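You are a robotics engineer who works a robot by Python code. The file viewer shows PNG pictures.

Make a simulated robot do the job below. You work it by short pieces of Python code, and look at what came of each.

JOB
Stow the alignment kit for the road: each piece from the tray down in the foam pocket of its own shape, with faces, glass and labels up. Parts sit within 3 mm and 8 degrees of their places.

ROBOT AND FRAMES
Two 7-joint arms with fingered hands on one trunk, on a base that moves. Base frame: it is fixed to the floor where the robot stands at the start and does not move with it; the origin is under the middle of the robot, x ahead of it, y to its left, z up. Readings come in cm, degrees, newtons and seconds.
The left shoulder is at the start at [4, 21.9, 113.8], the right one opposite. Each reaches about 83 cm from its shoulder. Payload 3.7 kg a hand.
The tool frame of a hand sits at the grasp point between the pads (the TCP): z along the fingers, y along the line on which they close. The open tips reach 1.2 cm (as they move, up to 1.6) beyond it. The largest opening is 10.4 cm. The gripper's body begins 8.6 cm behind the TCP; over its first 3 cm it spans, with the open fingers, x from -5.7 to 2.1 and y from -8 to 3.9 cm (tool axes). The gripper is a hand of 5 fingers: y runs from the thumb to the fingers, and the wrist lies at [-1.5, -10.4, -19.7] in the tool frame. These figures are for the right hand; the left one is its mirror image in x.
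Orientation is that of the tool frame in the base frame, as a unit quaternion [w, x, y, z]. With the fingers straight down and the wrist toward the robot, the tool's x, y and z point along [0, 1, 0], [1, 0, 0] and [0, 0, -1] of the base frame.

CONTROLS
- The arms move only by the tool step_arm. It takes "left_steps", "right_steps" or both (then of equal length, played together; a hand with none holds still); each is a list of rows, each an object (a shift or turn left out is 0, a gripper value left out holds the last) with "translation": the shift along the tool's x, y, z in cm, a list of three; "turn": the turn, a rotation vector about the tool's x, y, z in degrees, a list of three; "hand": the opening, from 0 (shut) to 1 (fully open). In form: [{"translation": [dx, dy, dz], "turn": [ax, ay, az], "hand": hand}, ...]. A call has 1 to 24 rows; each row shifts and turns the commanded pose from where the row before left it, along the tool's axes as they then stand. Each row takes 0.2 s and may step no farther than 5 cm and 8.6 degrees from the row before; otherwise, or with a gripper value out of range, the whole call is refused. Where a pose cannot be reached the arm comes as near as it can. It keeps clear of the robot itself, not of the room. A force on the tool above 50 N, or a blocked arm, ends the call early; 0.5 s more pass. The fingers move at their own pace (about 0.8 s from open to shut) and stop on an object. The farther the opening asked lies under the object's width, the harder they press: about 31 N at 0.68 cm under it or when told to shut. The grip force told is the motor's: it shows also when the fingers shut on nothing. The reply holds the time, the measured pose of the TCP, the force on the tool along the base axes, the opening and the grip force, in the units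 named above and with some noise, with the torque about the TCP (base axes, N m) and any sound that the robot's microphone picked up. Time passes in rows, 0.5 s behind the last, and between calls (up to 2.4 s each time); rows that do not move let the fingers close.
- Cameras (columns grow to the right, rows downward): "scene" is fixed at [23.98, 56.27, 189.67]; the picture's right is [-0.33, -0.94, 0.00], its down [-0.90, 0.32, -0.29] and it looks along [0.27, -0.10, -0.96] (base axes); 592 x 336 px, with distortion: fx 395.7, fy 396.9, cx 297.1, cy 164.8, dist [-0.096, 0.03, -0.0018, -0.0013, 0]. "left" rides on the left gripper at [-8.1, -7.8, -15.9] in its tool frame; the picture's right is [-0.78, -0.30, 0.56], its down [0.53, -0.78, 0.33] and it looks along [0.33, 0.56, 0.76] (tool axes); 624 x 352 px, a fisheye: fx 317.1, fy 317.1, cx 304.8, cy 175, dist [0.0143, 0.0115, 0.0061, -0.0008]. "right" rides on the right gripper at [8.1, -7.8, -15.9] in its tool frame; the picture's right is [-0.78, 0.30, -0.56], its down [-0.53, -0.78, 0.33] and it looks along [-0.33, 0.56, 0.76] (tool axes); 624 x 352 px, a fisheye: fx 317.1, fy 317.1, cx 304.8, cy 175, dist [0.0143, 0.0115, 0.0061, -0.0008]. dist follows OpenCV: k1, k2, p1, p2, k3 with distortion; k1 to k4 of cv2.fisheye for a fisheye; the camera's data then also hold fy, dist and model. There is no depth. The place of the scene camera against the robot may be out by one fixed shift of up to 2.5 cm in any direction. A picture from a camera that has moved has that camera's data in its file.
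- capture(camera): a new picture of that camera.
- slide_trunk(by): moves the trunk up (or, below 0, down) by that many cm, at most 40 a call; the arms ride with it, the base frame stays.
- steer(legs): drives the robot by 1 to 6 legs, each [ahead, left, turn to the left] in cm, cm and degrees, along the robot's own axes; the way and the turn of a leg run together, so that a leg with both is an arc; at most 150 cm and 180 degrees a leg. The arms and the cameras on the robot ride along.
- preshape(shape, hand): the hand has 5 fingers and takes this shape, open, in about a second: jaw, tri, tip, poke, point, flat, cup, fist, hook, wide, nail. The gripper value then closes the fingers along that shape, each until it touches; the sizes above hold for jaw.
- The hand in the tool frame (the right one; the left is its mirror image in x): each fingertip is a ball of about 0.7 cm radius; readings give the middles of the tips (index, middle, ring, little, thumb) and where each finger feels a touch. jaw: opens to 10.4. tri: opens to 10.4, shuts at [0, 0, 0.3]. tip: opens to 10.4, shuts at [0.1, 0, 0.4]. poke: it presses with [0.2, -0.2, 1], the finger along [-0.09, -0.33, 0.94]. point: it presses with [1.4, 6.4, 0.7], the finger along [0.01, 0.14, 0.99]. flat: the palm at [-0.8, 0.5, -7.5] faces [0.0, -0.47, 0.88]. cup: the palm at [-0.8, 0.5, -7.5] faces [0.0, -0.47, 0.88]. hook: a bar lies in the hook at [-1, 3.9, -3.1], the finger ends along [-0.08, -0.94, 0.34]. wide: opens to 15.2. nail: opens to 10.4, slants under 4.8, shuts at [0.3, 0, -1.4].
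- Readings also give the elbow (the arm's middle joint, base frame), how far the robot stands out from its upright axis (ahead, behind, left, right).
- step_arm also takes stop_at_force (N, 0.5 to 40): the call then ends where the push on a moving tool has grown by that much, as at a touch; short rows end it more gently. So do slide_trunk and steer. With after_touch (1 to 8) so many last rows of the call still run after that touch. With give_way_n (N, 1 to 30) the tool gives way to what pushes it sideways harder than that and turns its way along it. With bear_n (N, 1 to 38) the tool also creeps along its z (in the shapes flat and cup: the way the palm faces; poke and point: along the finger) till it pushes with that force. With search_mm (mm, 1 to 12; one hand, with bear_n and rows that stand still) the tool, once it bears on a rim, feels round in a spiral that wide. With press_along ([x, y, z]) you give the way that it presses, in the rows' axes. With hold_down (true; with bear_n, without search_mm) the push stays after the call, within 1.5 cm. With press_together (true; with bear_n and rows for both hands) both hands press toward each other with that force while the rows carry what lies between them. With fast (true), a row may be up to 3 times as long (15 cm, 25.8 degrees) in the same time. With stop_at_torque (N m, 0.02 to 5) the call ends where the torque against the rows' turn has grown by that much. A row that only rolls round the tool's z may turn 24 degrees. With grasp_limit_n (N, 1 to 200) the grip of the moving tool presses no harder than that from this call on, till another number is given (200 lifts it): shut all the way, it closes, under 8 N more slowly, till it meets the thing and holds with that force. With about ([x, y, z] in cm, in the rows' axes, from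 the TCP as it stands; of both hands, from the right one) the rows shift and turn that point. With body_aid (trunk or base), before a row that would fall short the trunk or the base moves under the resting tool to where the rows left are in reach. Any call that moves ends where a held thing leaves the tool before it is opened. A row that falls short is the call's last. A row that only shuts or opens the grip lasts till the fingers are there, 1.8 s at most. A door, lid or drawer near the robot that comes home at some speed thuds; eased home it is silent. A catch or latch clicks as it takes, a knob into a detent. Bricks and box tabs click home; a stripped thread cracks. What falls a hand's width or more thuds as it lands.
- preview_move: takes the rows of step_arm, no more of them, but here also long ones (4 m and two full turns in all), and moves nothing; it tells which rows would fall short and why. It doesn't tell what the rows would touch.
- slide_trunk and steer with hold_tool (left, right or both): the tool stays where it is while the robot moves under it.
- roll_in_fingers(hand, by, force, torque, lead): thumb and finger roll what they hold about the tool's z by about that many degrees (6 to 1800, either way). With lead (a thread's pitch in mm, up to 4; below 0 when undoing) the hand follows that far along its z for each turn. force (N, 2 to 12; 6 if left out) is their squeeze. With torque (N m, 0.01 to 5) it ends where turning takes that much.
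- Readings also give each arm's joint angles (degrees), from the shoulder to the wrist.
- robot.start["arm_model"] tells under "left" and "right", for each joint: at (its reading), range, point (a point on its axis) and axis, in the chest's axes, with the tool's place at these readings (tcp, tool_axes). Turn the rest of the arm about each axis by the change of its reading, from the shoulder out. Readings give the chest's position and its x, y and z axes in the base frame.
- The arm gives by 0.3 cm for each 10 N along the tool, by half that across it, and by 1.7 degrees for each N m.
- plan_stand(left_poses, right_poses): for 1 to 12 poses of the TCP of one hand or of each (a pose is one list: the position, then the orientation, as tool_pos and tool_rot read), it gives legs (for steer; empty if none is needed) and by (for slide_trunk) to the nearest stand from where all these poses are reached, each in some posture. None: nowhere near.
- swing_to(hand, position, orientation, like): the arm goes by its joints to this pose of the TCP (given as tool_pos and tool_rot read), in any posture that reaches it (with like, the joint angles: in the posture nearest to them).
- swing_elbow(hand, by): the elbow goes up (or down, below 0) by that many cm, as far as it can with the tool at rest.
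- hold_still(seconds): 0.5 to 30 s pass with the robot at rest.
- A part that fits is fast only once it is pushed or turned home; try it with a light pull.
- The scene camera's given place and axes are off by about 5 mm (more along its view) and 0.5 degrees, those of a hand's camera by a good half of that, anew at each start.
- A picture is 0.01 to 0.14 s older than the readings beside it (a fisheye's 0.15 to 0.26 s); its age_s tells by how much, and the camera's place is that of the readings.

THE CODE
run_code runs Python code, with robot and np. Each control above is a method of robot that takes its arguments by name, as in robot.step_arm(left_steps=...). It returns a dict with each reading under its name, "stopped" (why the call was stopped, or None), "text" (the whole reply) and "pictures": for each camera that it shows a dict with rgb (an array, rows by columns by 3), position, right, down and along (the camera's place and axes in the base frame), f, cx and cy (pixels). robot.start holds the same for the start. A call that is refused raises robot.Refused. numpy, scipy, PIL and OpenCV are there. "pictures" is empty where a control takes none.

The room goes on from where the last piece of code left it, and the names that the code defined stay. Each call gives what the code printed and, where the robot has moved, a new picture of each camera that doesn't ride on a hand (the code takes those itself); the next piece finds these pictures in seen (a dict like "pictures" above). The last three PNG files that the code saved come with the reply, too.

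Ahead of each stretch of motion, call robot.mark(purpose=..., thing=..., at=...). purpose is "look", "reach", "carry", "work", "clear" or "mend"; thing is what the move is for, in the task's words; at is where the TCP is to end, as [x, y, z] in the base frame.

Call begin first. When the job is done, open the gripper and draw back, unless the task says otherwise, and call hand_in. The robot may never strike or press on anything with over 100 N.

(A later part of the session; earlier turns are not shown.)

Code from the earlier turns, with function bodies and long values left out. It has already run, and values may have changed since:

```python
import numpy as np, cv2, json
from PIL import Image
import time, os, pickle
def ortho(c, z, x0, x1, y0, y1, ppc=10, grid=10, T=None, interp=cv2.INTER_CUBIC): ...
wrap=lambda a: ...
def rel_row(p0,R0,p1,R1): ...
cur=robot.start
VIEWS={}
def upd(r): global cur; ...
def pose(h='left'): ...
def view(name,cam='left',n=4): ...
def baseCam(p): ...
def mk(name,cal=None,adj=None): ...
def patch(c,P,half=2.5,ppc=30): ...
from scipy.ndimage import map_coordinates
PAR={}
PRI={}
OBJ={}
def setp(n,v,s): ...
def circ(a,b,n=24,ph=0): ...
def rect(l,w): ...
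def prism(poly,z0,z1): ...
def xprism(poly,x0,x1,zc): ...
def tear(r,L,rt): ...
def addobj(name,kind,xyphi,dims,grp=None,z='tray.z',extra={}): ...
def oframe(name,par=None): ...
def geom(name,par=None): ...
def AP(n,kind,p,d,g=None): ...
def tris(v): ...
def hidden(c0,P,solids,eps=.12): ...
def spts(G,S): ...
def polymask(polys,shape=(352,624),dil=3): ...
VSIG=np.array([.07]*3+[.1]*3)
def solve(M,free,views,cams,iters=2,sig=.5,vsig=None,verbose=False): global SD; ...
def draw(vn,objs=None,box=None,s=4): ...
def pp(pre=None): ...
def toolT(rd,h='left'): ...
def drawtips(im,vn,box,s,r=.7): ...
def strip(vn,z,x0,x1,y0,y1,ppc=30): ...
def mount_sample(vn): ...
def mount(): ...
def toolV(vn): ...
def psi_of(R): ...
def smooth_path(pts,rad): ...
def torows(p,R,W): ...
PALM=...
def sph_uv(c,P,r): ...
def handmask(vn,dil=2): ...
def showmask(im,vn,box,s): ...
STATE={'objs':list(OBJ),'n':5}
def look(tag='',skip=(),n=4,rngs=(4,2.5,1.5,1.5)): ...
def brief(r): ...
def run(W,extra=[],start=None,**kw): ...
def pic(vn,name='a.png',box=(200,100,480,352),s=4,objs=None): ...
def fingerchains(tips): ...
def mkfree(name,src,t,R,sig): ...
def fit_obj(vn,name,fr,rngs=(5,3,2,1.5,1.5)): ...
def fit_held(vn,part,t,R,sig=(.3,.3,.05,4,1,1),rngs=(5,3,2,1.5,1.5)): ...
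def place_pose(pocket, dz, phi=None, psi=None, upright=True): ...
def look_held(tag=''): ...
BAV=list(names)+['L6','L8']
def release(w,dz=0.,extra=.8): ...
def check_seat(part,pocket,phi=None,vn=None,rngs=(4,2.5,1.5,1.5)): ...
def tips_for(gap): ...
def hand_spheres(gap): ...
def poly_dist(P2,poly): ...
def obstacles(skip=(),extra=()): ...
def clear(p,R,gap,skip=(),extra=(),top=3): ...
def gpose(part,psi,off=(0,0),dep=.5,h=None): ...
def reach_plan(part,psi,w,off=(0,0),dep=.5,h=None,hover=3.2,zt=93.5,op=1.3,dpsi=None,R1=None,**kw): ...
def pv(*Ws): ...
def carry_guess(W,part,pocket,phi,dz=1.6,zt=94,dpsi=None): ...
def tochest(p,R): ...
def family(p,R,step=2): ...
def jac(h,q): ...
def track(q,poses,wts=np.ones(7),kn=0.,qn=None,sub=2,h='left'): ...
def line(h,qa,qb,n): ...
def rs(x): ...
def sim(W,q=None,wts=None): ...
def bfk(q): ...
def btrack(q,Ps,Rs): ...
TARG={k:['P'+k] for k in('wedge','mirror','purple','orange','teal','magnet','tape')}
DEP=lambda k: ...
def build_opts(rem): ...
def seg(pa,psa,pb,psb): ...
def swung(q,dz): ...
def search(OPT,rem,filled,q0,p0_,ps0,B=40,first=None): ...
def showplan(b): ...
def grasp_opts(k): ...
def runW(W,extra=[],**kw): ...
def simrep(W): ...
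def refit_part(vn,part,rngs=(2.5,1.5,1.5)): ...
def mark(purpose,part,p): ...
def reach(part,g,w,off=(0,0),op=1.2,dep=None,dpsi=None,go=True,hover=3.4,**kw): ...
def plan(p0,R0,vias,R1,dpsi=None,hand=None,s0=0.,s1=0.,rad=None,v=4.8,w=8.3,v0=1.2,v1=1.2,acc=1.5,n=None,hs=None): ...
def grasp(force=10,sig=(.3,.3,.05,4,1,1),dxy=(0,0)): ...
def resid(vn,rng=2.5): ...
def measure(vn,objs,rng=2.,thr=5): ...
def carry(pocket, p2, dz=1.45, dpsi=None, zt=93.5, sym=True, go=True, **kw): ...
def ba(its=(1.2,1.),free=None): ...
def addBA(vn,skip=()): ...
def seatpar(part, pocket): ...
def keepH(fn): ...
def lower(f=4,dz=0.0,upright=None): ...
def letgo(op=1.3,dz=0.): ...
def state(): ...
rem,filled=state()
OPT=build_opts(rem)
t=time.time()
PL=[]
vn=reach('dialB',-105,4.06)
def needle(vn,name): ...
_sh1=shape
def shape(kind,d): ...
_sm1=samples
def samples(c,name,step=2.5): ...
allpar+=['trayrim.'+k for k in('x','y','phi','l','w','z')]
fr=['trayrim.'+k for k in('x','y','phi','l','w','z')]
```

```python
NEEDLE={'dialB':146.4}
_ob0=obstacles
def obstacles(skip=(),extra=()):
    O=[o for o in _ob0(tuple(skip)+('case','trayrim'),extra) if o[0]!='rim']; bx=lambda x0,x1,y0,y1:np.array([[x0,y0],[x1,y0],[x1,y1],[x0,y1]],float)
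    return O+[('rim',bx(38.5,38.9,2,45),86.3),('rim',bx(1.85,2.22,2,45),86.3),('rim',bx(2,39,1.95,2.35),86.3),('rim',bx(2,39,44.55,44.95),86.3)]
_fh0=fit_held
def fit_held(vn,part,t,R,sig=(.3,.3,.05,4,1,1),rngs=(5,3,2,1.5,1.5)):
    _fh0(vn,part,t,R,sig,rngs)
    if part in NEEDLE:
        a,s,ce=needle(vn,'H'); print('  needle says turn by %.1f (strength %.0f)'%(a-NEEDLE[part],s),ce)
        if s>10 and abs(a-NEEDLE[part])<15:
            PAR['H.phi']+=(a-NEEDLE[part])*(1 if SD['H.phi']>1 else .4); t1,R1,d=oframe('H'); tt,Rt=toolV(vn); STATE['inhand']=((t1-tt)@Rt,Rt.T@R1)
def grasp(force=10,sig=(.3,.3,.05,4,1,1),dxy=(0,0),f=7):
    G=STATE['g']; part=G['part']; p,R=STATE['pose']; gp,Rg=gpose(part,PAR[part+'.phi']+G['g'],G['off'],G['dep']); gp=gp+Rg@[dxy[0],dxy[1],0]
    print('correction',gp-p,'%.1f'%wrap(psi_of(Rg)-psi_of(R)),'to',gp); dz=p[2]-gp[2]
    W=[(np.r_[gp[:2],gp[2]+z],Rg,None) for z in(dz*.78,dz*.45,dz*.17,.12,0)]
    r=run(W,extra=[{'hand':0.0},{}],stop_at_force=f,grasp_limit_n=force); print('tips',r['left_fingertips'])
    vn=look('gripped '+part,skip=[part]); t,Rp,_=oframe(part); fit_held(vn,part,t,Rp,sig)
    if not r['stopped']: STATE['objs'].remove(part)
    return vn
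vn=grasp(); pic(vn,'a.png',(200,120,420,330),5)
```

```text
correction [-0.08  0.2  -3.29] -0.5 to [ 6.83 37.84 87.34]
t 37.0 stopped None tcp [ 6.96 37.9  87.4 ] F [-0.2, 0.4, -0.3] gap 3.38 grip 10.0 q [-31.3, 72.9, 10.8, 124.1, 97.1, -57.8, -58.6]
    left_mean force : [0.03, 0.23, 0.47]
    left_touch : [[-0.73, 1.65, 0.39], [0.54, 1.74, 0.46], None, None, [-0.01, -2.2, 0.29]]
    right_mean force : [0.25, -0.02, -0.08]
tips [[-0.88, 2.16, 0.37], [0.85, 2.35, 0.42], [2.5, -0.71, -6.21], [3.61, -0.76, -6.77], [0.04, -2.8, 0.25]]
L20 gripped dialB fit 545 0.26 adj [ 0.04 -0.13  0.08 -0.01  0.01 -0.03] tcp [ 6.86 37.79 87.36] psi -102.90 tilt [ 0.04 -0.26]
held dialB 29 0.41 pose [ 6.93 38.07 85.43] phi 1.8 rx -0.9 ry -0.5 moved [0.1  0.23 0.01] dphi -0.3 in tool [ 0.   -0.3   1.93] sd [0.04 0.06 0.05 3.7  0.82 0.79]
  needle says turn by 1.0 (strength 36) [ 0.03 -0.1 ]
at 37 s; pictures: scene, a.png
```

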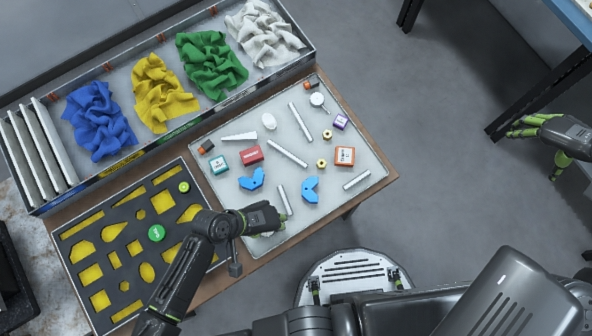

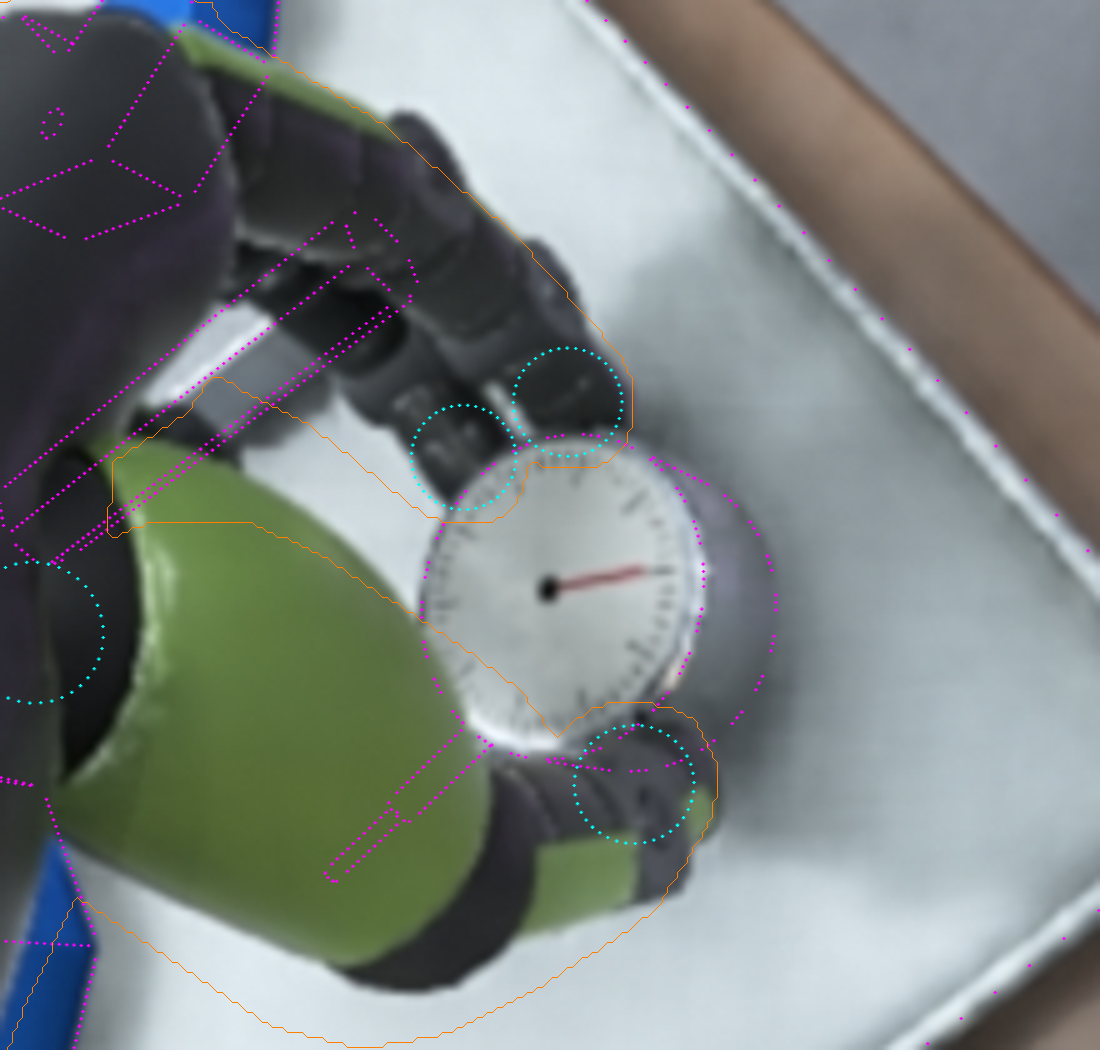

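```python
def fingerchains(tips):
    ch=[]
    for i in(0,1):
        f=np.array(tips[i]); y=f[1]
        ch.append([(f,.72),(f+[0,1.3-.17*y,-1.9],.85),(np.array([f[0],2.55+.5*y,-3.9]),.95),(np.array([f[0],3.6,-7.0]),.9)])
    f=np.array(tips[4]); y=-f[1]
    ch.append([(f,.85),(f+[0,-1.55+.22*y,-1.6],.85),(np.array([0,-3.1-.42*y,-3.6]),1.0),(np.array([.1,-3.4-.25*y,-5.5]),1.6),(np.array([-.3,-2.7-.2*y,-7.6]),1.5)])
    return ch
def greenmask(img):
    hsv=cv2.cvtColor(np.clip(img,0,255).astype(np.uint8),cv2.COLOR_RGB2HSV); m=((hsv[...,0]>=33)&(hsv[...,0]<=58)&(hsv[...,1]>70)&(hsv[...,2]>35)).astype(np.uint8)
    m[:195]=0; m[:,:200]=0; m[:,312:]=0; m=cv2.morphologyEx(m,cv2.MORPH_OPEN,np.ones((5,5),np.uint8)); n,lab=cv2.connectedComponents(m); k=lab[255,245]
    if k==0: return np.zeros_like(m,bool)
    return polymask([cv2.convexHull(np.argwhere(lab==k)[:,::-1].astype(np.float32))[:,0]],dil=3)
_hm0=handmask
def handmask(vn,dil=2):
    VIEWS[vn]['maskH']=polymask([PALM],dil=2)|greenmask(VIEWS[vn]['img']); return _hm0(vn,dil)|VIEWS[vn]['maskH']
def finger_hidden(vn,P):
    c=mk(vn); t,R=toolV(vn); S=[]
    for ch in fingerchains(VIEWS[vn]['rd']['left_fingertips']):
        for (a,ra),(b,rb) in zip(ch,ch[1:]): S+=[np.r_[t+R@(a+(b-a)*u),ra+(rb-ra)*u+.06] for u in np.linspace(0,1,7)]
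    S=np.array(S); D=P-c.pos; L=np.linalg.norm(D,axis=1); D/=L[:,None]; w=S[:,:3]-c.pos; al=D@w.T; d2=(w*w).sum(1)-al**2; h=S[:,3]**2-d2
    return ((h>0)&(al-np.sqrt(np.maximum(h,0))<L[:,None]-.03)).any(1)
_me1=measure
def measure(vn,objs,rng=2.,thr=5):
    p=VIEWS[vn]; near=[k for k in objs if 'maskH' in p and(k=='H' or k==p.get('focus'))]; out=_me1(vn,[k for k in objs if k not in near],rng,thr)
    if near:
        m0=p['mask']; p['mask']=p['maskH']; M=_me1(vn,near,rng,thr); p['mask']=m0
        for m in M:
            ok=~finger_hidden(vn,spts(geom(m['k']),m['S'])[0])
            if ok.any():
                for f in('S','n','u','w'): m[f]=m[f][ok]
                out.append(m)
    return out
_sh2=shape
def shape(kind,d):
    if kind=='dial': return [(prism(circ(d['r'],d['r'],48),0,d['h']),1,1),(xprism(circ(d['rs'],d['rs'],10),d['r']-.05,d['l1'],d['zs']),1,1),(xprism(circ(d['rt'],d['rt'],8),d['l1'],d['l2'],d['zs']),1,1),(prism(circ(d['rh'],d['rh'],10),d['hh'],d['hh']+.01),1,0)]
    if kind=='mirror': return [(prism(circ(d['a'],d['b'],48),0,d['h']),1,1),(prism(circ(d['ai'],d['bi'],48),d['h'],d['h']+.01),1,0)]
    return _sh2(kind,d)
setp('dial.rh',.14,.03); setp('dial.hh',2.12,.1); allpar+=['dial.rh','dial.hh']
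for k in OBJ:
    if OBJ[k]['kind']=='dial': OBJ[k]['m'].update(rh='dial.rh',hh='dial.hh')
def drawM(vn,k,box=(200,120,420,330),s=5,rng=1.5):
    p=VIEWS[vn]; im=np.array(Image.fromarray(np.clip(p['img'],0,255).astype(np.uint8)).crop(box).resize((int((box[2]-box[0])*s),int((box[3]-box[1])*s)),Image.BICUBIC)); c=mk(vn)
    S=samples(c,k,1.5); P,_=spts(geom(k),S); P=P[~hidden(c.pos,P,[g[0] for g in geom(k) if g[2]])]
    for u in (c.proj(P)+.5-box[:2])*s: cv2.circle(im,(int(u[0]*4),int(u[1]*4)),4,(255,0,255),-1,cv2.LINE_AA,2)
    for m in measure(vn,[k],rng):
        for u in (m['u']+.5-box[:2])*s: cv2.circle(im,(int(u[0]*4),int(u[1]*4)),6,(0,255,0),-1,cv2.LINE_AA,2)
    return im
ba((1.5,1.2)); pp(['dial','dialB','dialA'])
vn='L20'; VIEWS[vn]['mask']=handmask(vn); VIEWS[vn]['objs']=[k for k in VIEWS[vn]['objs'] if k!='H']
solve(measure(vn,VIEWS[vn]['objs'],1.5),[],[vn],[],sig=.4,vsig=VSIG*2); STATE['pose']=toolV(vn); print(STATE['pose'][0])
t,Rp,_=oframe('dialB'); fit_held(vn,'dialB',t,Rp); Image.fromarray(drawM(vn,'H')).save('a.png')
```

```text
BA (20972, 0.1870405921948457) [-0.18 -0.18  0.12 -0.14  0.44  0.35] tray 85.33 foam 86.86 +0.82
dialA x=30.74 y=7.04 phi=-170.16
dial r=2.02 h=2.02 rs=0.21 l1=4.09 l2=5.57 zs=0.79 rt=0.11 rh=0.14 hh=2.16
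dialB x=6.86 y=37.85 phi=2.29
[ 6.85 37.83 87.37]
held dialB 60 0.52 pose [ 6.9  38.07 85.34] phi 3.3 rx -0.6 ry 0.0 moved [0.04 0.23 0.01] dphi 1.0 in tool [-0.   -0.26  2.03] sd [0.04 0.04 0.05 1.55 0.69 0.77]
  needle says turn by -0.8 (strength 36) [ 0.06 -0.09]
at 37 s; pictures: a.png
```

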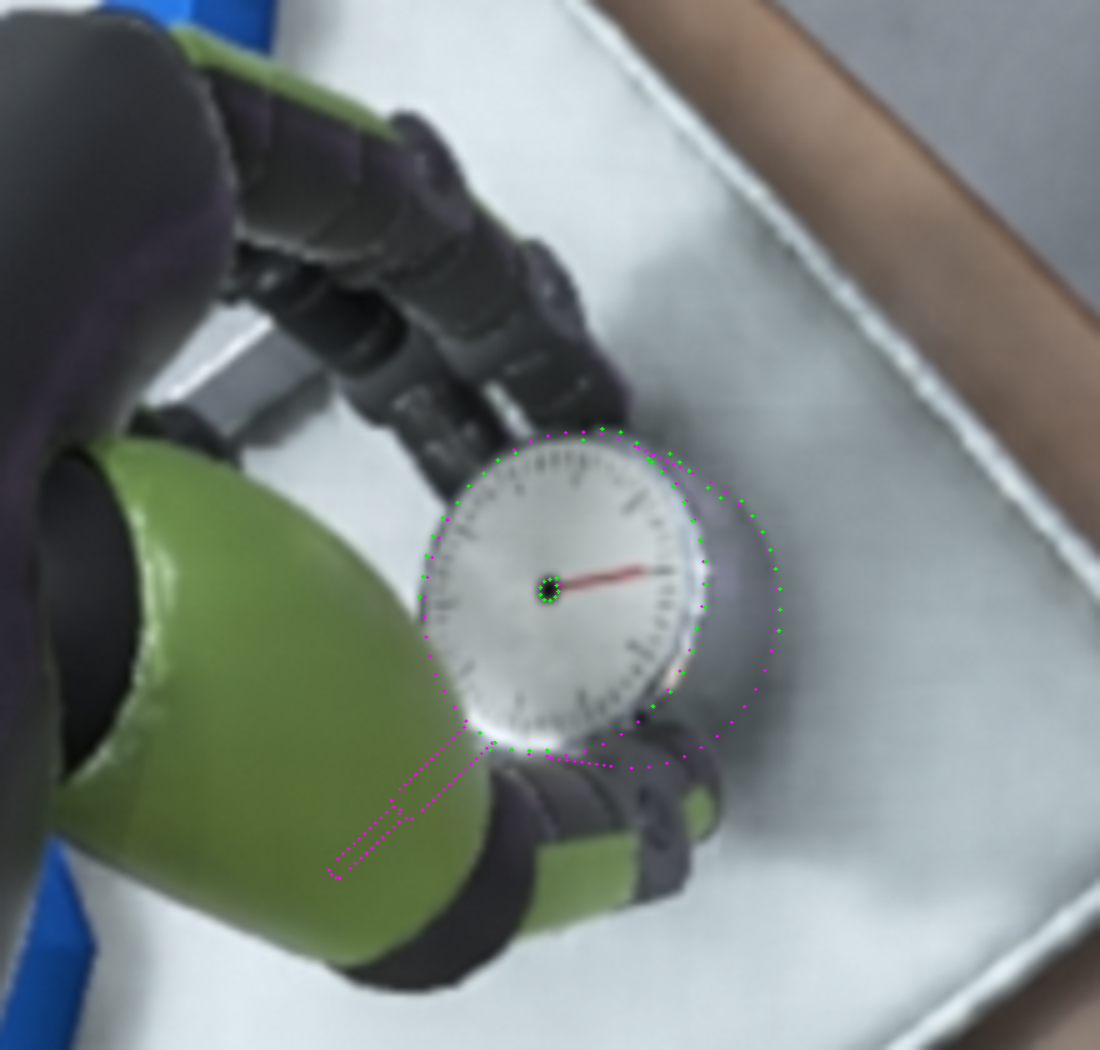

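```python
PRI['foam.z']=(87.03,.03)
addBA('L20'); keepH(lambda:ba((1.5,1.2,1.)))
vn='L20'; VIEWS[vn]['objs']=[k for k in VIEWS[vn]['objs'] if k!='H']; t,Rp,_=oframe('dialB'); fit_held(vn,'dialB',t,Rp); print(STATE['pose'][0])
box=(265,150,345,305); Image.fromarray(np.hstack([drawtips(draw(v,['tape'],box,6),v,box,6) for v in('L5','L12','L19')])).save('b.png')
vn=carry('Pdial2',-15)
if vn: Image.fromarray(drawM(vn,'H')).save('a.png'); pic(vn,'c.png',(180,0,624,352),2.5)
```

```text
BA (21381, 0.18131691706764266) [-0.3  -0.23  0.01 -0.13  0.45  0.37] tray 85.50 foam 87.02 +0.82
H now [ 6.91 38.09 85.48]
held dialB 58 0.51 pose [ 6.9  38.09 85.5 ] phi 2.3 rx -0.7 ry 0.0 moved [0.03 0.23 0.01] dphi 0.1 in tool [ 0.   -0.25  1.84] sd [0.04 0.04 0.05 3.99 0.7  0.76]
  needle says turn by 0.1 (strength 36) [ 0.06 -0.08]
[ 6.84 37.86 87.34]
rows 15 psi -15.5 clear [('s_level', 0.71), ('rim', 4.75), ('s_tape', 6.47)]
sim: min margin 15 (joint 4) end [-29.  48.  36. 119.  50. -70.  12.]
preview 15 every row is in reach
t 40.7 stopped None tcp [21.13 51.78 90.25] F [0.0, 0.0, -0.7] gap 3.25 grip 10.9 q [-37.4, 55.2, 37.3, 119.9, 52.4, -63.1, 18.7]
    left_touch : [[-0.69, 1.72, 0.44], [0.63, 1.81, 0.34], None, None, [-0.03, -2.2, 0.31]]
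L21 over Pdial2 fit 887 0.23 adj [-0.03 -0.   -0.05  0.11 -0.04  0.09] tcp [21.13 51.76 90.31] psi -15.73 tilt [0.3  0.03]
held dialB 60 0.16 pose [20.91 51.84 88.48] phi 89.7 rx -1.2 ry -0.1 moved [0.01 0.   0.01] dphi 0.0 in tool [ 0.01 -0.24  1.83] sd [0.03 0.03 0.04 2.   0.66 0.7 ]
  needle says turn by 0.0 (strength 40) [ 0.08 -0.09]
  part at [20.91 51.84 88.48] phi 89.7
  off pocket [0.08 0.12 1.45] dphi -0.2
at 41 s; pictures: scene, b.png, a.png, c.png
```

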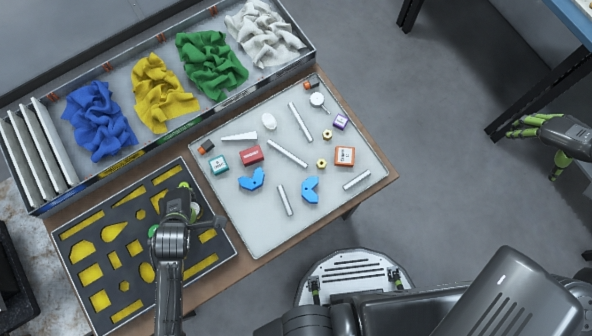

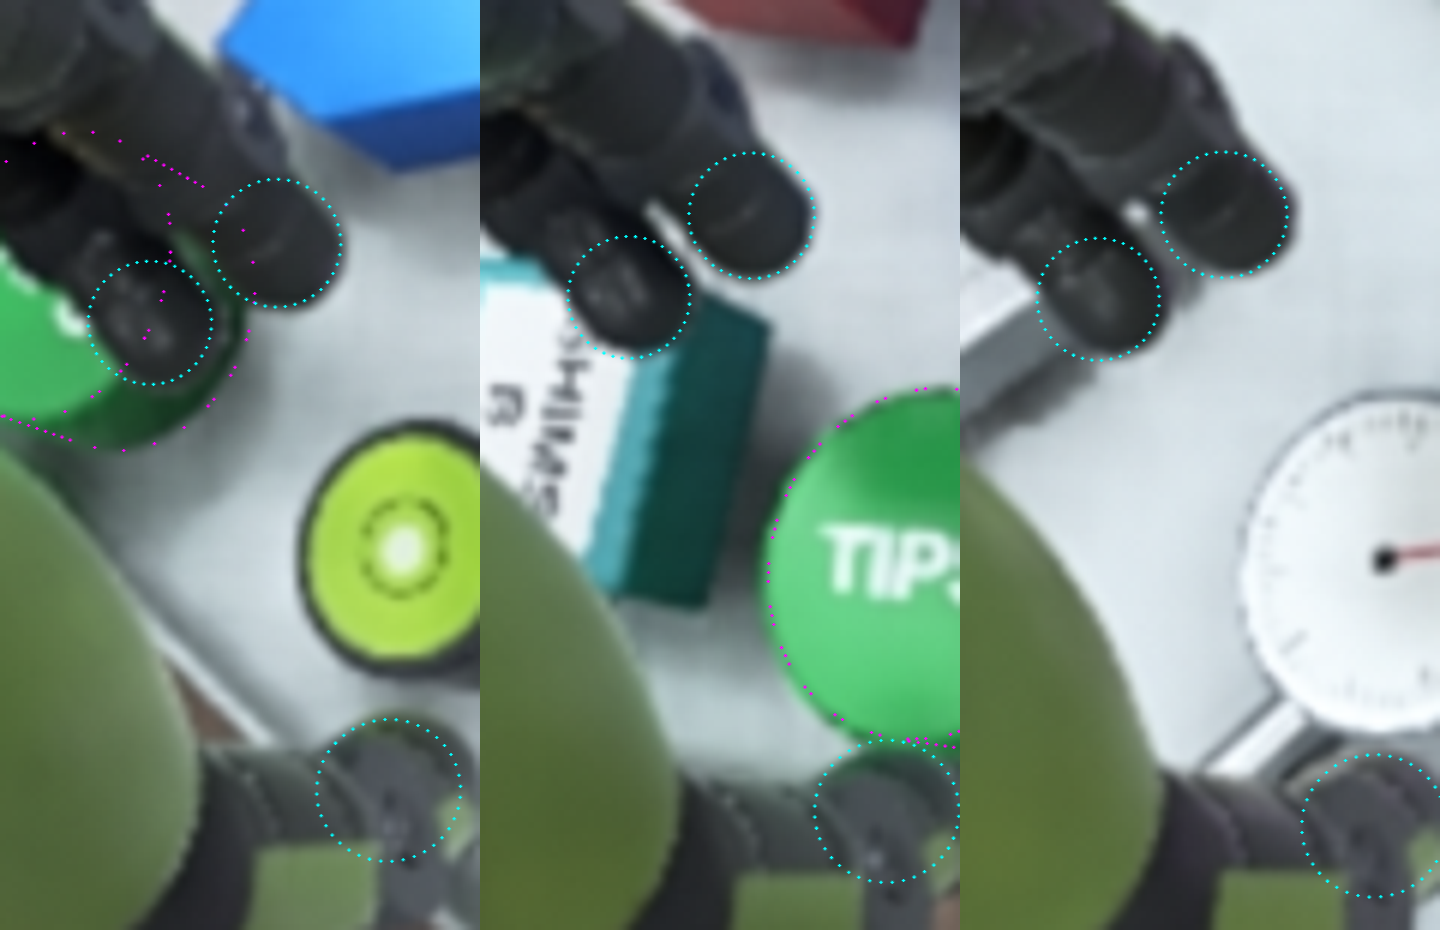

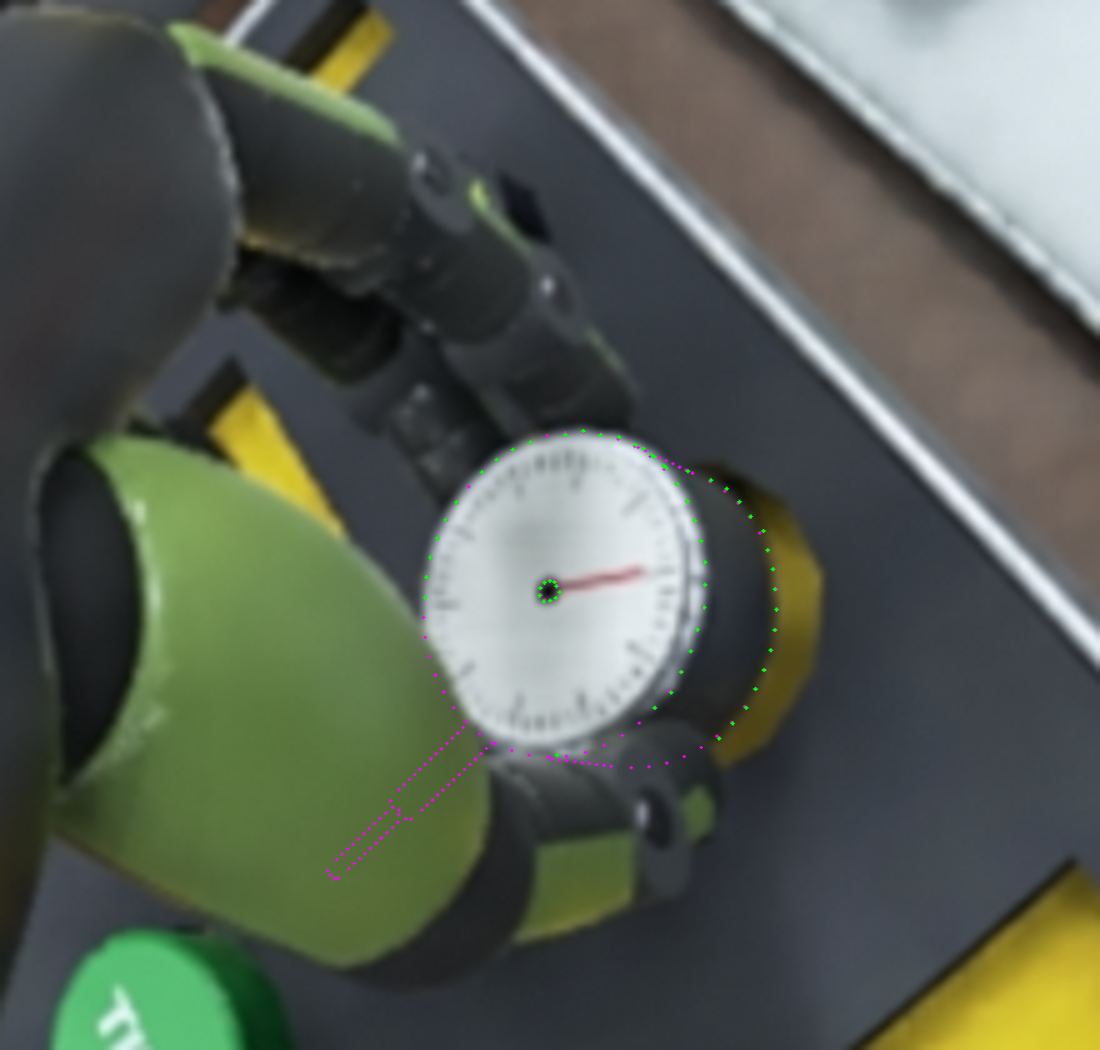

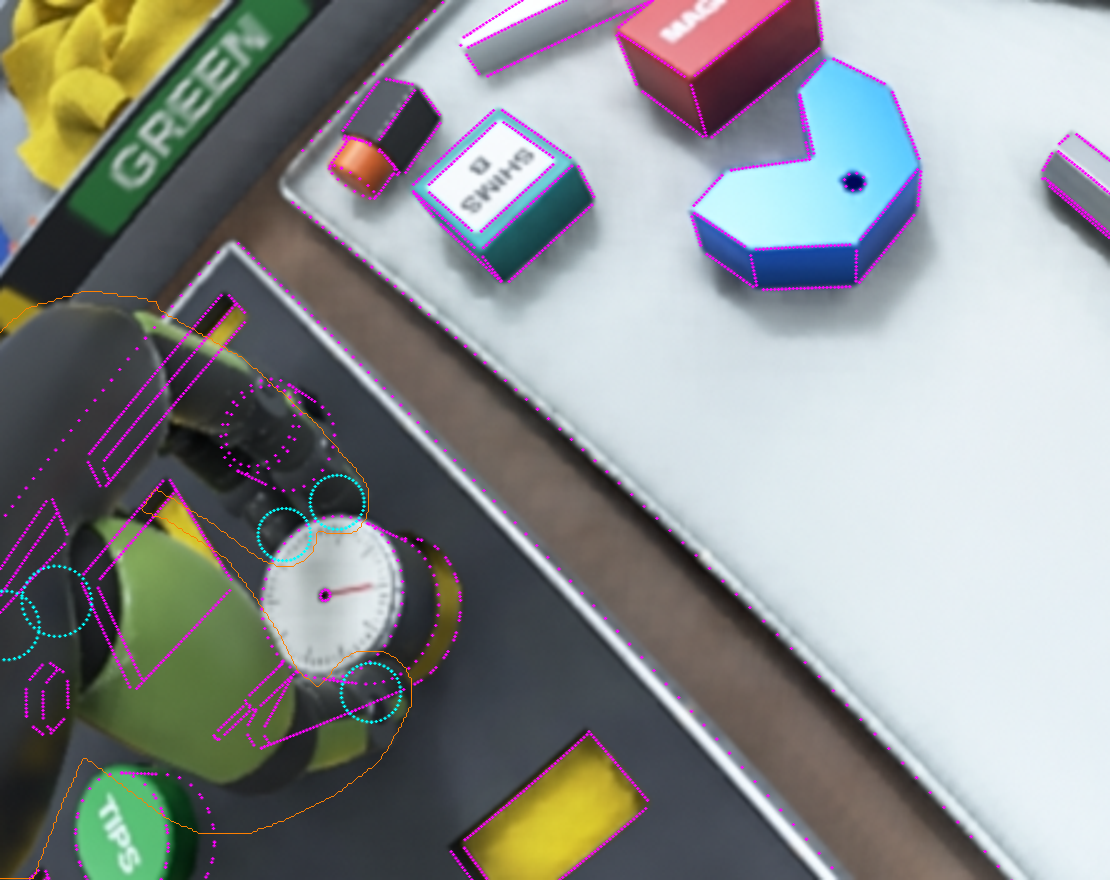

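```python
def put(dz=.12,f=4,op=1.3,upright=None,box=(200,120,420,330),s=4):
    vn=lower(f=f,dz=dz,upright=upright); im1=drawM(vn,'H',box,s); off=oframe('H')[0]-oframe(STATE['pl']['pocket'])[0]; part=STATE['part']
    ok=(not cur['stopped'] or off[2]<.5) and np.hypot(*off[:2])<.14 and off[2]<.62
    if not ok: print('NOT released'); Image.fromarray(im1).save('a.png'); return None
    vn=letgo(op); Image.fromarray(np.hstack([im1,drawM(vn,'s_'+part,box,s)])).save('a.png'); return vn
def done(part):
    vn=STATE['last']; pk=STATE['seat'][part]; seatpar(part,pk); addBA(vn,skip=(pk,))
vn=put()
```

```text
shift [-0.07 -0.12 -1.33] turn [-0.01  0.3   0.18] to z 89.11, left over floor 0.26
t 42.0 stopped None tcp [21.02 51.58 89.13] F [-0.3, 0.9, -1.0] gap 3.22 grip 10.0 q [-37.1, 54.7, 35.3, 119.1, 51.2, -61.5, 18.6]
    left_touch : [[-0.68, 1.66, 0.39], [0.68, 1.78, 0.41], None, None, [0.16, -2.17, 0.25]]
L22 down in Pdial2 fit 824 0.24 adj [ 0.04 -0.02  0.08  0.03 -0.08  0.09] tcp [21.12 51.73 89.27] psi -15.76 tilt [0.27 0.04]
held dialB 48 0.18 pose [20.9  51.83 87.44] phi 89.6 rx -1.2 ry 0.1 moved [0.01 0.03 0.  ] dphi -0.0 in tool [ 0.04 -0.24  1.83] sd [0.04 0.03 0.04 2.   0.69 0.84]
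  needle says turn by -1.2 (strength 41) [ 0.07 -0.09]
  part at [20.9  51.83 87.44] phi 88.4
  off pocket [0.07 0.11 0.42] dphi -1.4
t 43.5 stopped None tcp [21.21 51.71 89.15] F [0.7, 1.0, -0.8] gap 5.49 grip 0.1 q [-37.0, 54.6, 35.2, 119.0, 51.1, -61.4, 18.6]
    left_mean force : [0.01, -0.05, 0.1]
    left_touch : [None, None, None, None, [-0.38, -3.98, 1.23]]
    right_mean force : [0.14, 0.12, -0.15]
tips [[-0.94, 3.52, 0.39], [0.86, 3.44, 0.23], [2.51, -0.7, -5.57], [3.82, -0.67, -6.27], [0.0, -3.46, 0.23]]
L23 seated dialB fit 802 0.22 adj [-0.13  0.02  0.04  0.07 -0.18  0.01] tcp [21.12 51.71 89.11] psi -15.75 tilt [0.31 0.08]
SEAT dialB 59 0.19 offset [-0.12 -0.04  0.07] dphi 0.1 rx -0.4 ry 0.2 sd [0.07 0.05 0.09 2.   0.87 0.95]
at 44 s; pictures: scene, a.png
```

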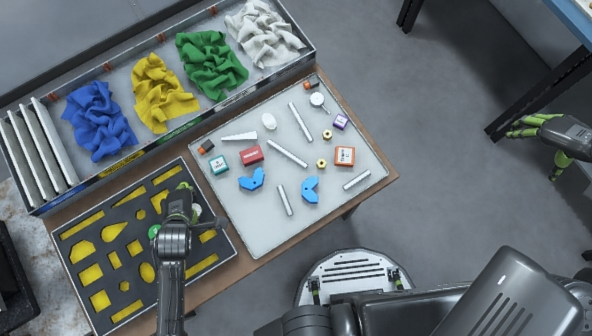

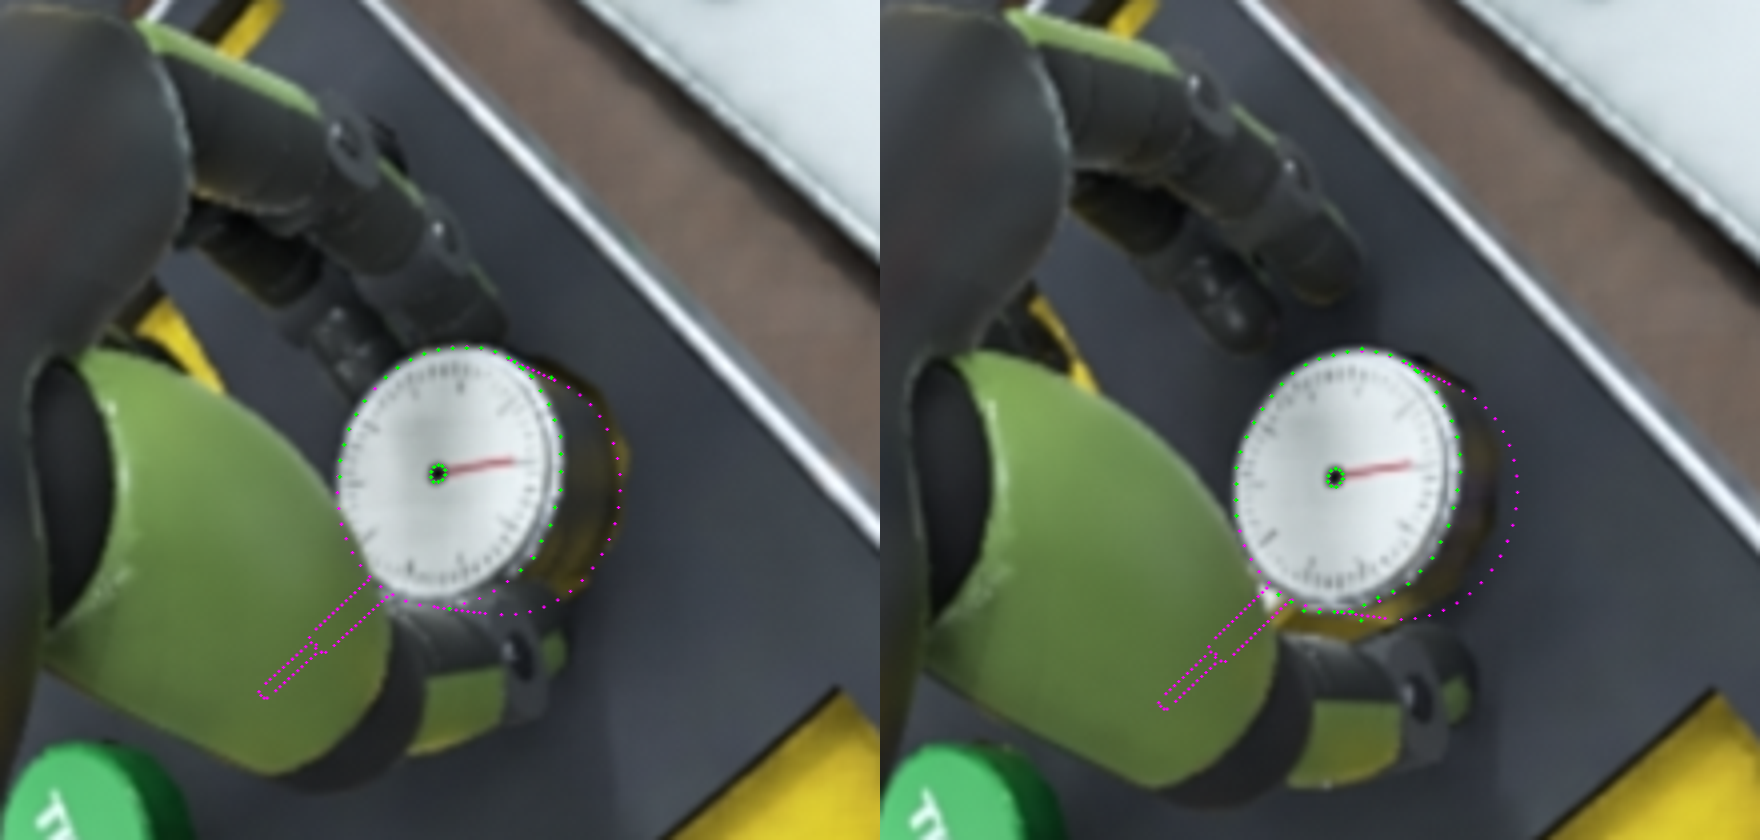

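```python
done('dialB')
DEP=lambda k:.70 if OBJ[k]['kind']=='rod' else .5
def refit_part(vn,part,rngs=(2.5,1.5,1.5)):
    VIEWS[vn]['focus']=part
    old=np.array([PAR[part+k] for k in('.x','.y','.phi')])
    for k,s in(('.x',.1),('.y',.1),('.phi',2)): PRI[part+k]=(PAR[part+k],s)
    s=fit_obj(vn,part,[part+k for k in('.x','.y','.phi')],rngs)
    print('refit',part,s[0],round(s[1],2),np.array([PAR[part+k] for k in('.x','.y','.phi')])-old)
vn=reach('rodLB',-90,1.75,op=1.3)
if vn: Image.fromarray(drawM(vn,'rodLB',(180,100,480,352),5)).save('a.png')
```

```text
rows 11 psi -67.5 clear [('rodLA', 2.85), ('magnet', 3.6), ('brB', 4.05)]
sim: min margin 0 (joint 2) end [-62. 147.   9. 104. 109.  13.   6.]
preview 12 every row is in reach
t 46.9 stopped None tcp [21.83 22.62 90.1 ] F [0.0, 0.5, 0.2] gap 2.97 grip 0.1 q [30.7, 48.0, -31.0, 107.1, 61.7, -69.0, -6.3]
L24 over rodLB fit 1215 0.35 adj [ 0.08 -0.03  0.06 -0.2   0.07 -0.01] tcp [21.73 22.56 90.14] psi -67.11 tilt [-0.45 -0.18]
refit rodLB 192 0.33 [ 0.03  0.03 -0.05]
tips [[-0.83, 2.24, 0.39], [0.9, 2.26, 0.41], [2.54, -0.67, -5.6], [3.66, -0.72, -6.19], [-0.01, -2.38, 0.35]]
at 47 s; pictures: scene, a.png
```

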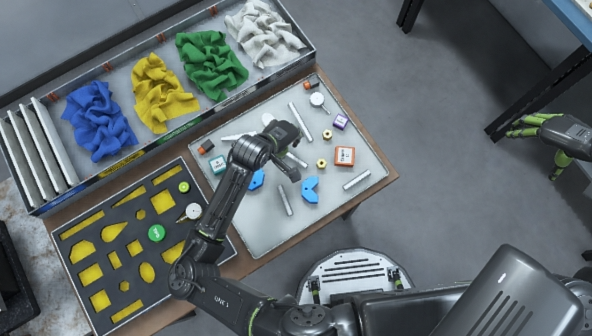

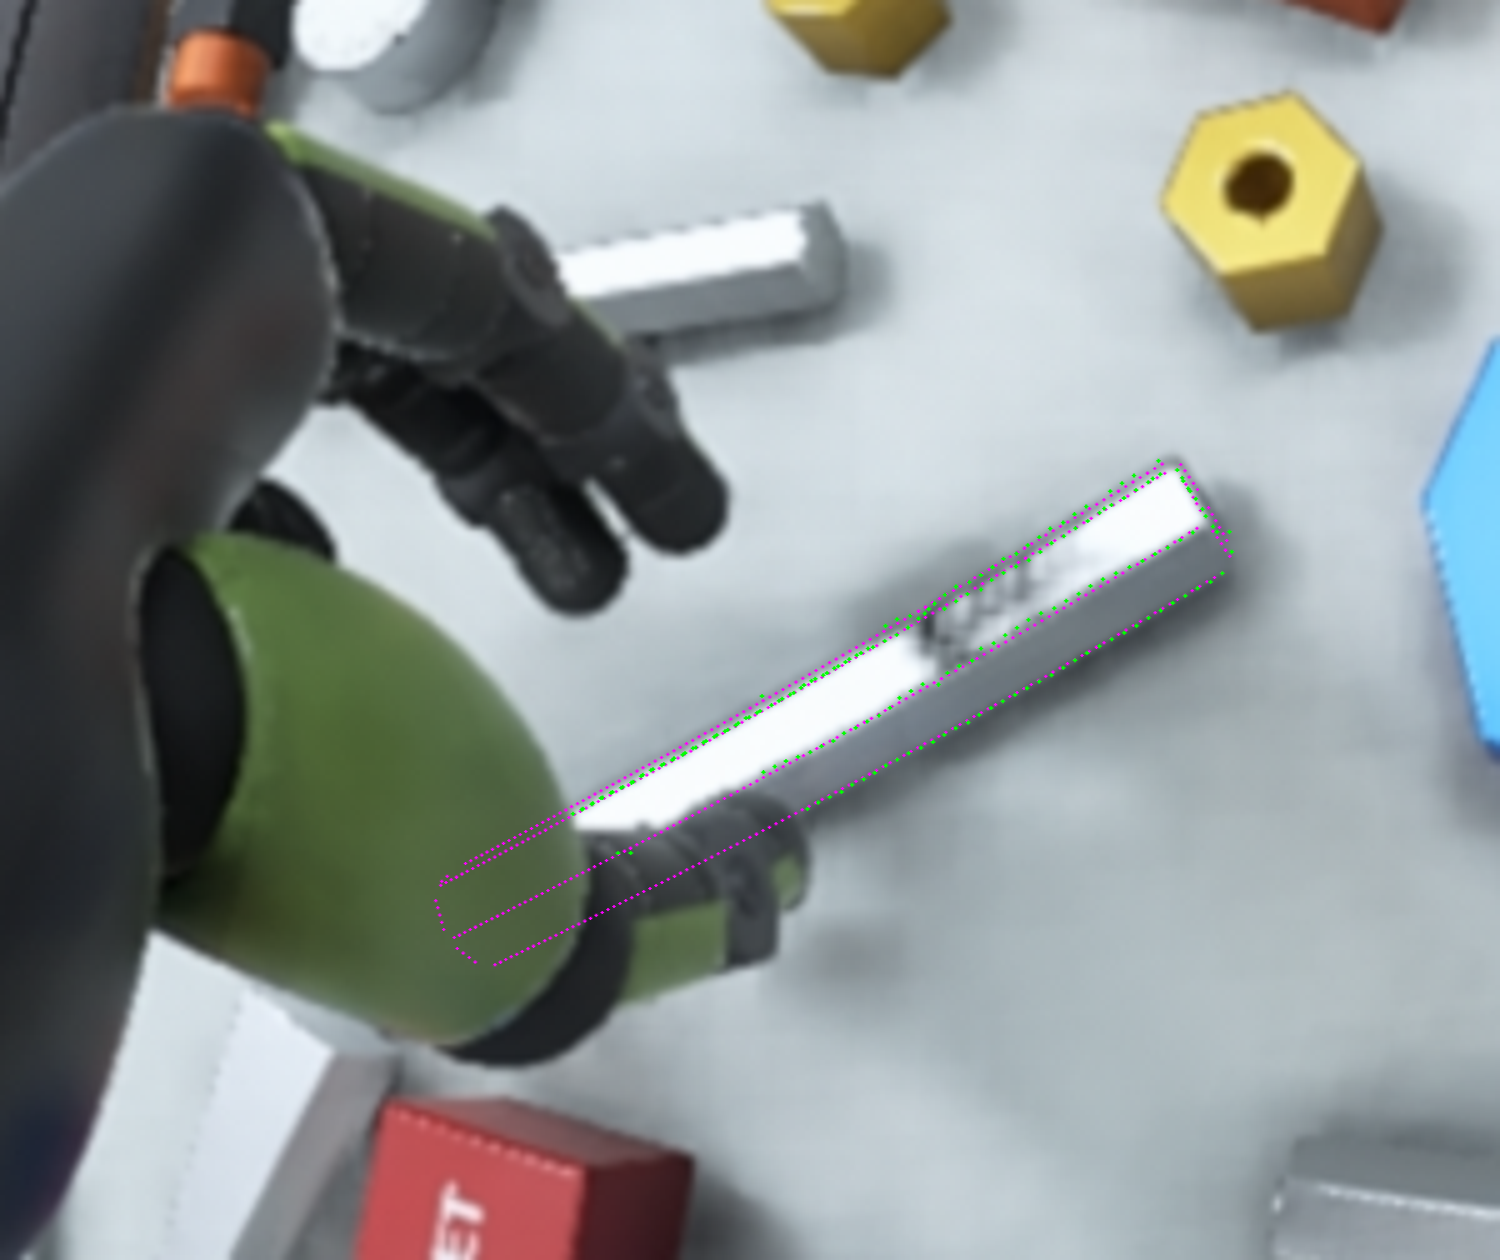

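```python
addBA(vn)
vn=grasp(force=14,sig=(.3,.3,.05,3,6,.7)); Image.fromarray(drawM(vn,'H',(180,100,480,352),5)).save('a.png')
```

```text
correction [-0.1   0.27 -3.4 ] -0.4 to [21.63 22.82 86.74]
t 50.0 stopped None tcp [21.59 23.   86.77] F [0.2, -0.4, 0.1] gap 1.47 grip 13.4 q [27.1, 47.6, -32.1, 105.1, 59.7, -64.5, -9.0]
    left_mean force : [0.22, -0.14, 0.31]
    left_touch : [[-0.92, 0.9, 0.35], [0.93, 0.97, 0.36], None, None, [-0.05, -0.86, 0.54]]
    right_mean force : [-0.01, 0.07, 0.09]
tips [[-0.87, 1.45, 0.33], [0.88, 1.4, 0.46], [2.55, -0.66, -5.94], [3.5, -0.79, -6.53], [-0.04, -1.25, 0.27]]
L25 gripped rodLB fit 1236 0.39 adj [-0.02 -0.08  0.07 -0.12  0.12 -0.01] tcp [21.5  23.   86.74] psi -67.63 tilt [0.1  0.15]
held rodLB 137 0.29 pose [21.47 23.1  85.5 ] phi 22.0 rx 3.9 ry 0.3 moved [-0.16  0.28  0.01] dphi -0.5 in tool [ 0.   -0.11  1.23] sd [0.03 0.04 0.05 0.33 1.34 0.6 ]
at 50 s; pictures: scene, a.png
```

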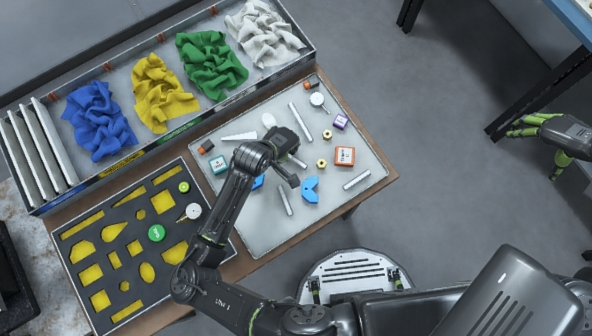

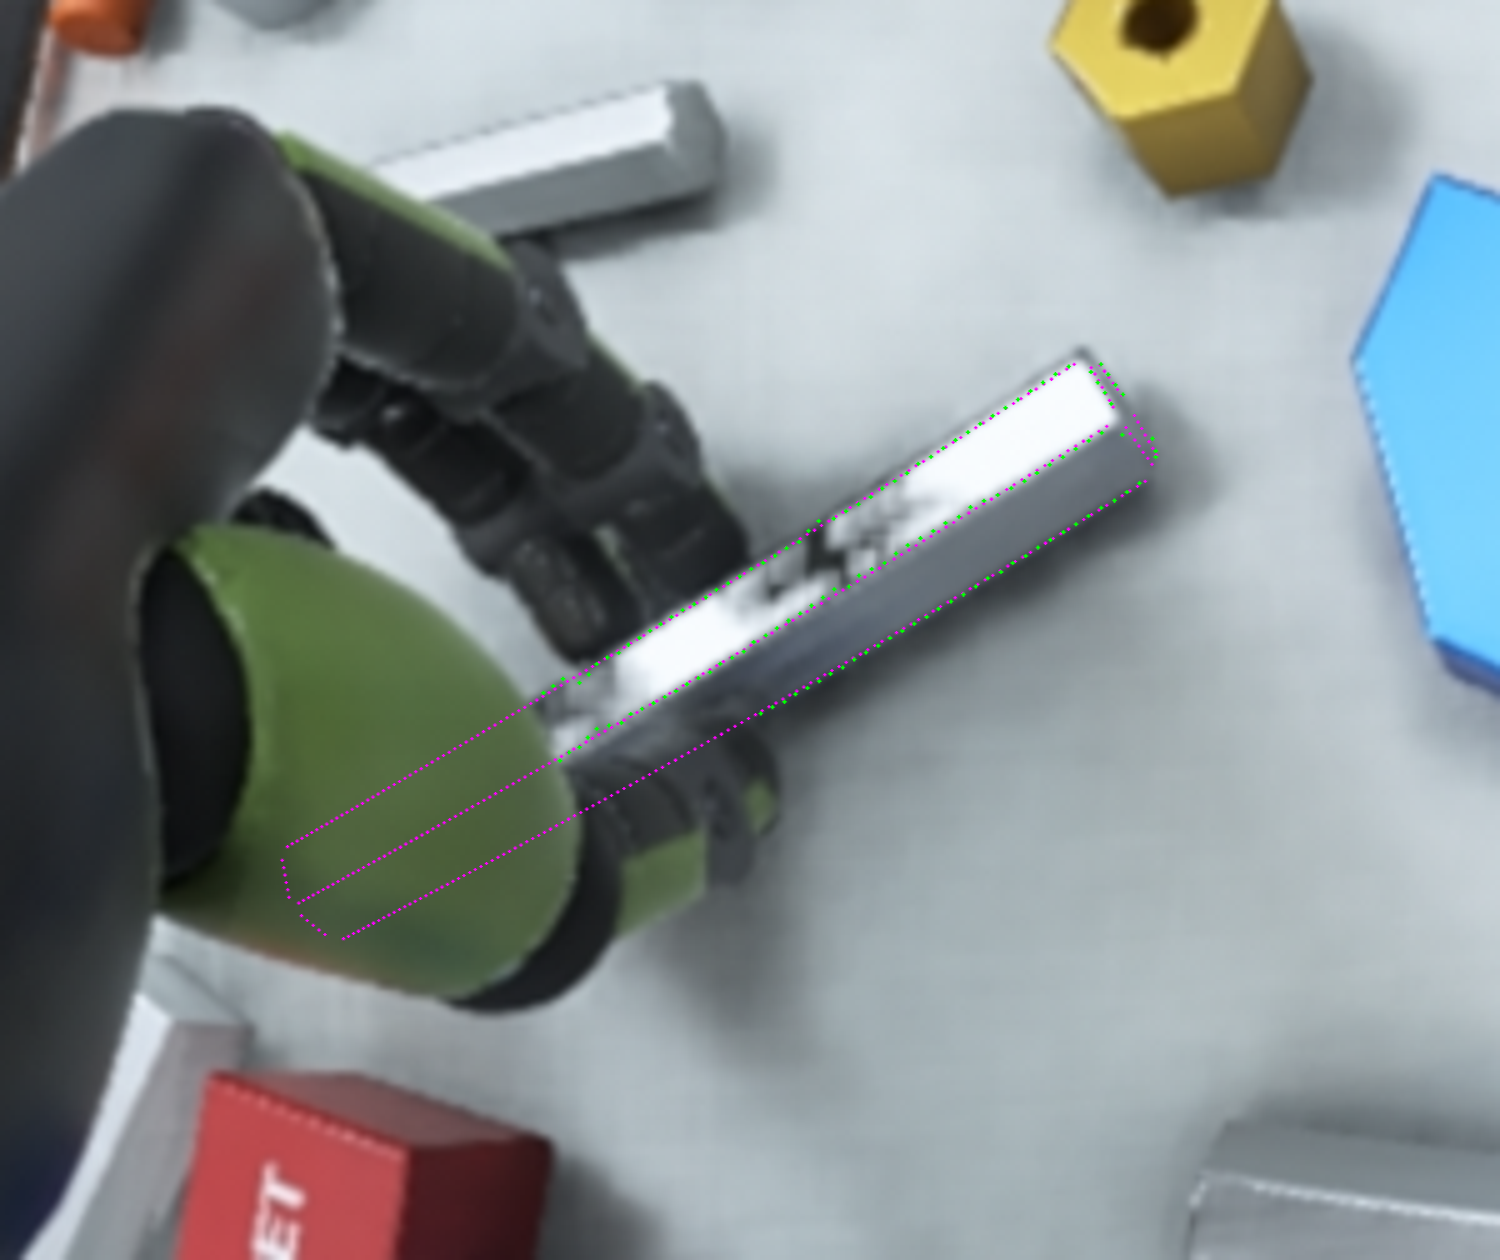

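```python
t,Rp,_=oframe('rodLB'); fit_held(vn,'rodLB',t,Rp,(.3,.3,.05,3,1,.5))
vn=carry('Plong2',0,dz=1.4)
if vn: print(cur['left_fingertips']); Image.fromarray(drawM(vn,'H',(180,100,480,352),5)).save('a.png')
```

```text
held rodLB 174 0.25 pose [21.49 23.06 85.49] phi 22.0 rx 2.1 ry 0.1 moved [-0.14  0.24 -0.  ] dphi -0.5 in tool [ 0.01 -0.06  1.24] sd [0.03 0.03 0.05 0.26 0.48 0.46]
rows 14 psi 0.4 clear [('s_tape', 7.05), ('s_dialB', 8.66), ('bin', 9)]
sim: min margin 3 (joint 4) end [ 38. 124. -97. 136.  -6. -27. 114.]
preview 14 every row is in reach
t 51.2 stopped stopped in row 4 (left hand): the held thing left the tool; the commanded pose is now the measured one tcp [21.62 23.12 90.31] F [0.2, 0.0, 0.0] gap 0.0 grip 0.0 q [30.1, 49.1, -30.7, 108.4, 61.6, -68.9, -6.0]
    stopped in row 4 (left hand) : the held thing left the tool; the commanded pose is now the measured one
L26 over Plong2 fit 1236 0.36 adj [-0.2   0.06 -0.13 -0.15  0.14 -0.06] tcp [21.37 23.19 90.24] psi -67.22 tilt [0.07 0.13]
held rodLB 33 0.38 pose [21.26 23.16 89.  ] phi 21.1 rx 2.0 ry -0.6 moved [-0.1  -0.09  0.  ] dphi -1.3 in tool [-0.12 -0.01  1.24] sd [0.03 0.04 0.04 0.78 1.4  1.4 ]
  part at [21.26 23.16 88.99] phi 21.1
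  off pocket [ 13.41 -35.76   1.97] dphi -68.9
[[-0.92, 0.81, 0.42], [0.94, 0.57, 0.46], [2.5, -0.74, -5.61], [3.59, -0.99, -6.24], [0.0, -0.57, 0.33]]
at 51 s; pictures: scene, a.png
```

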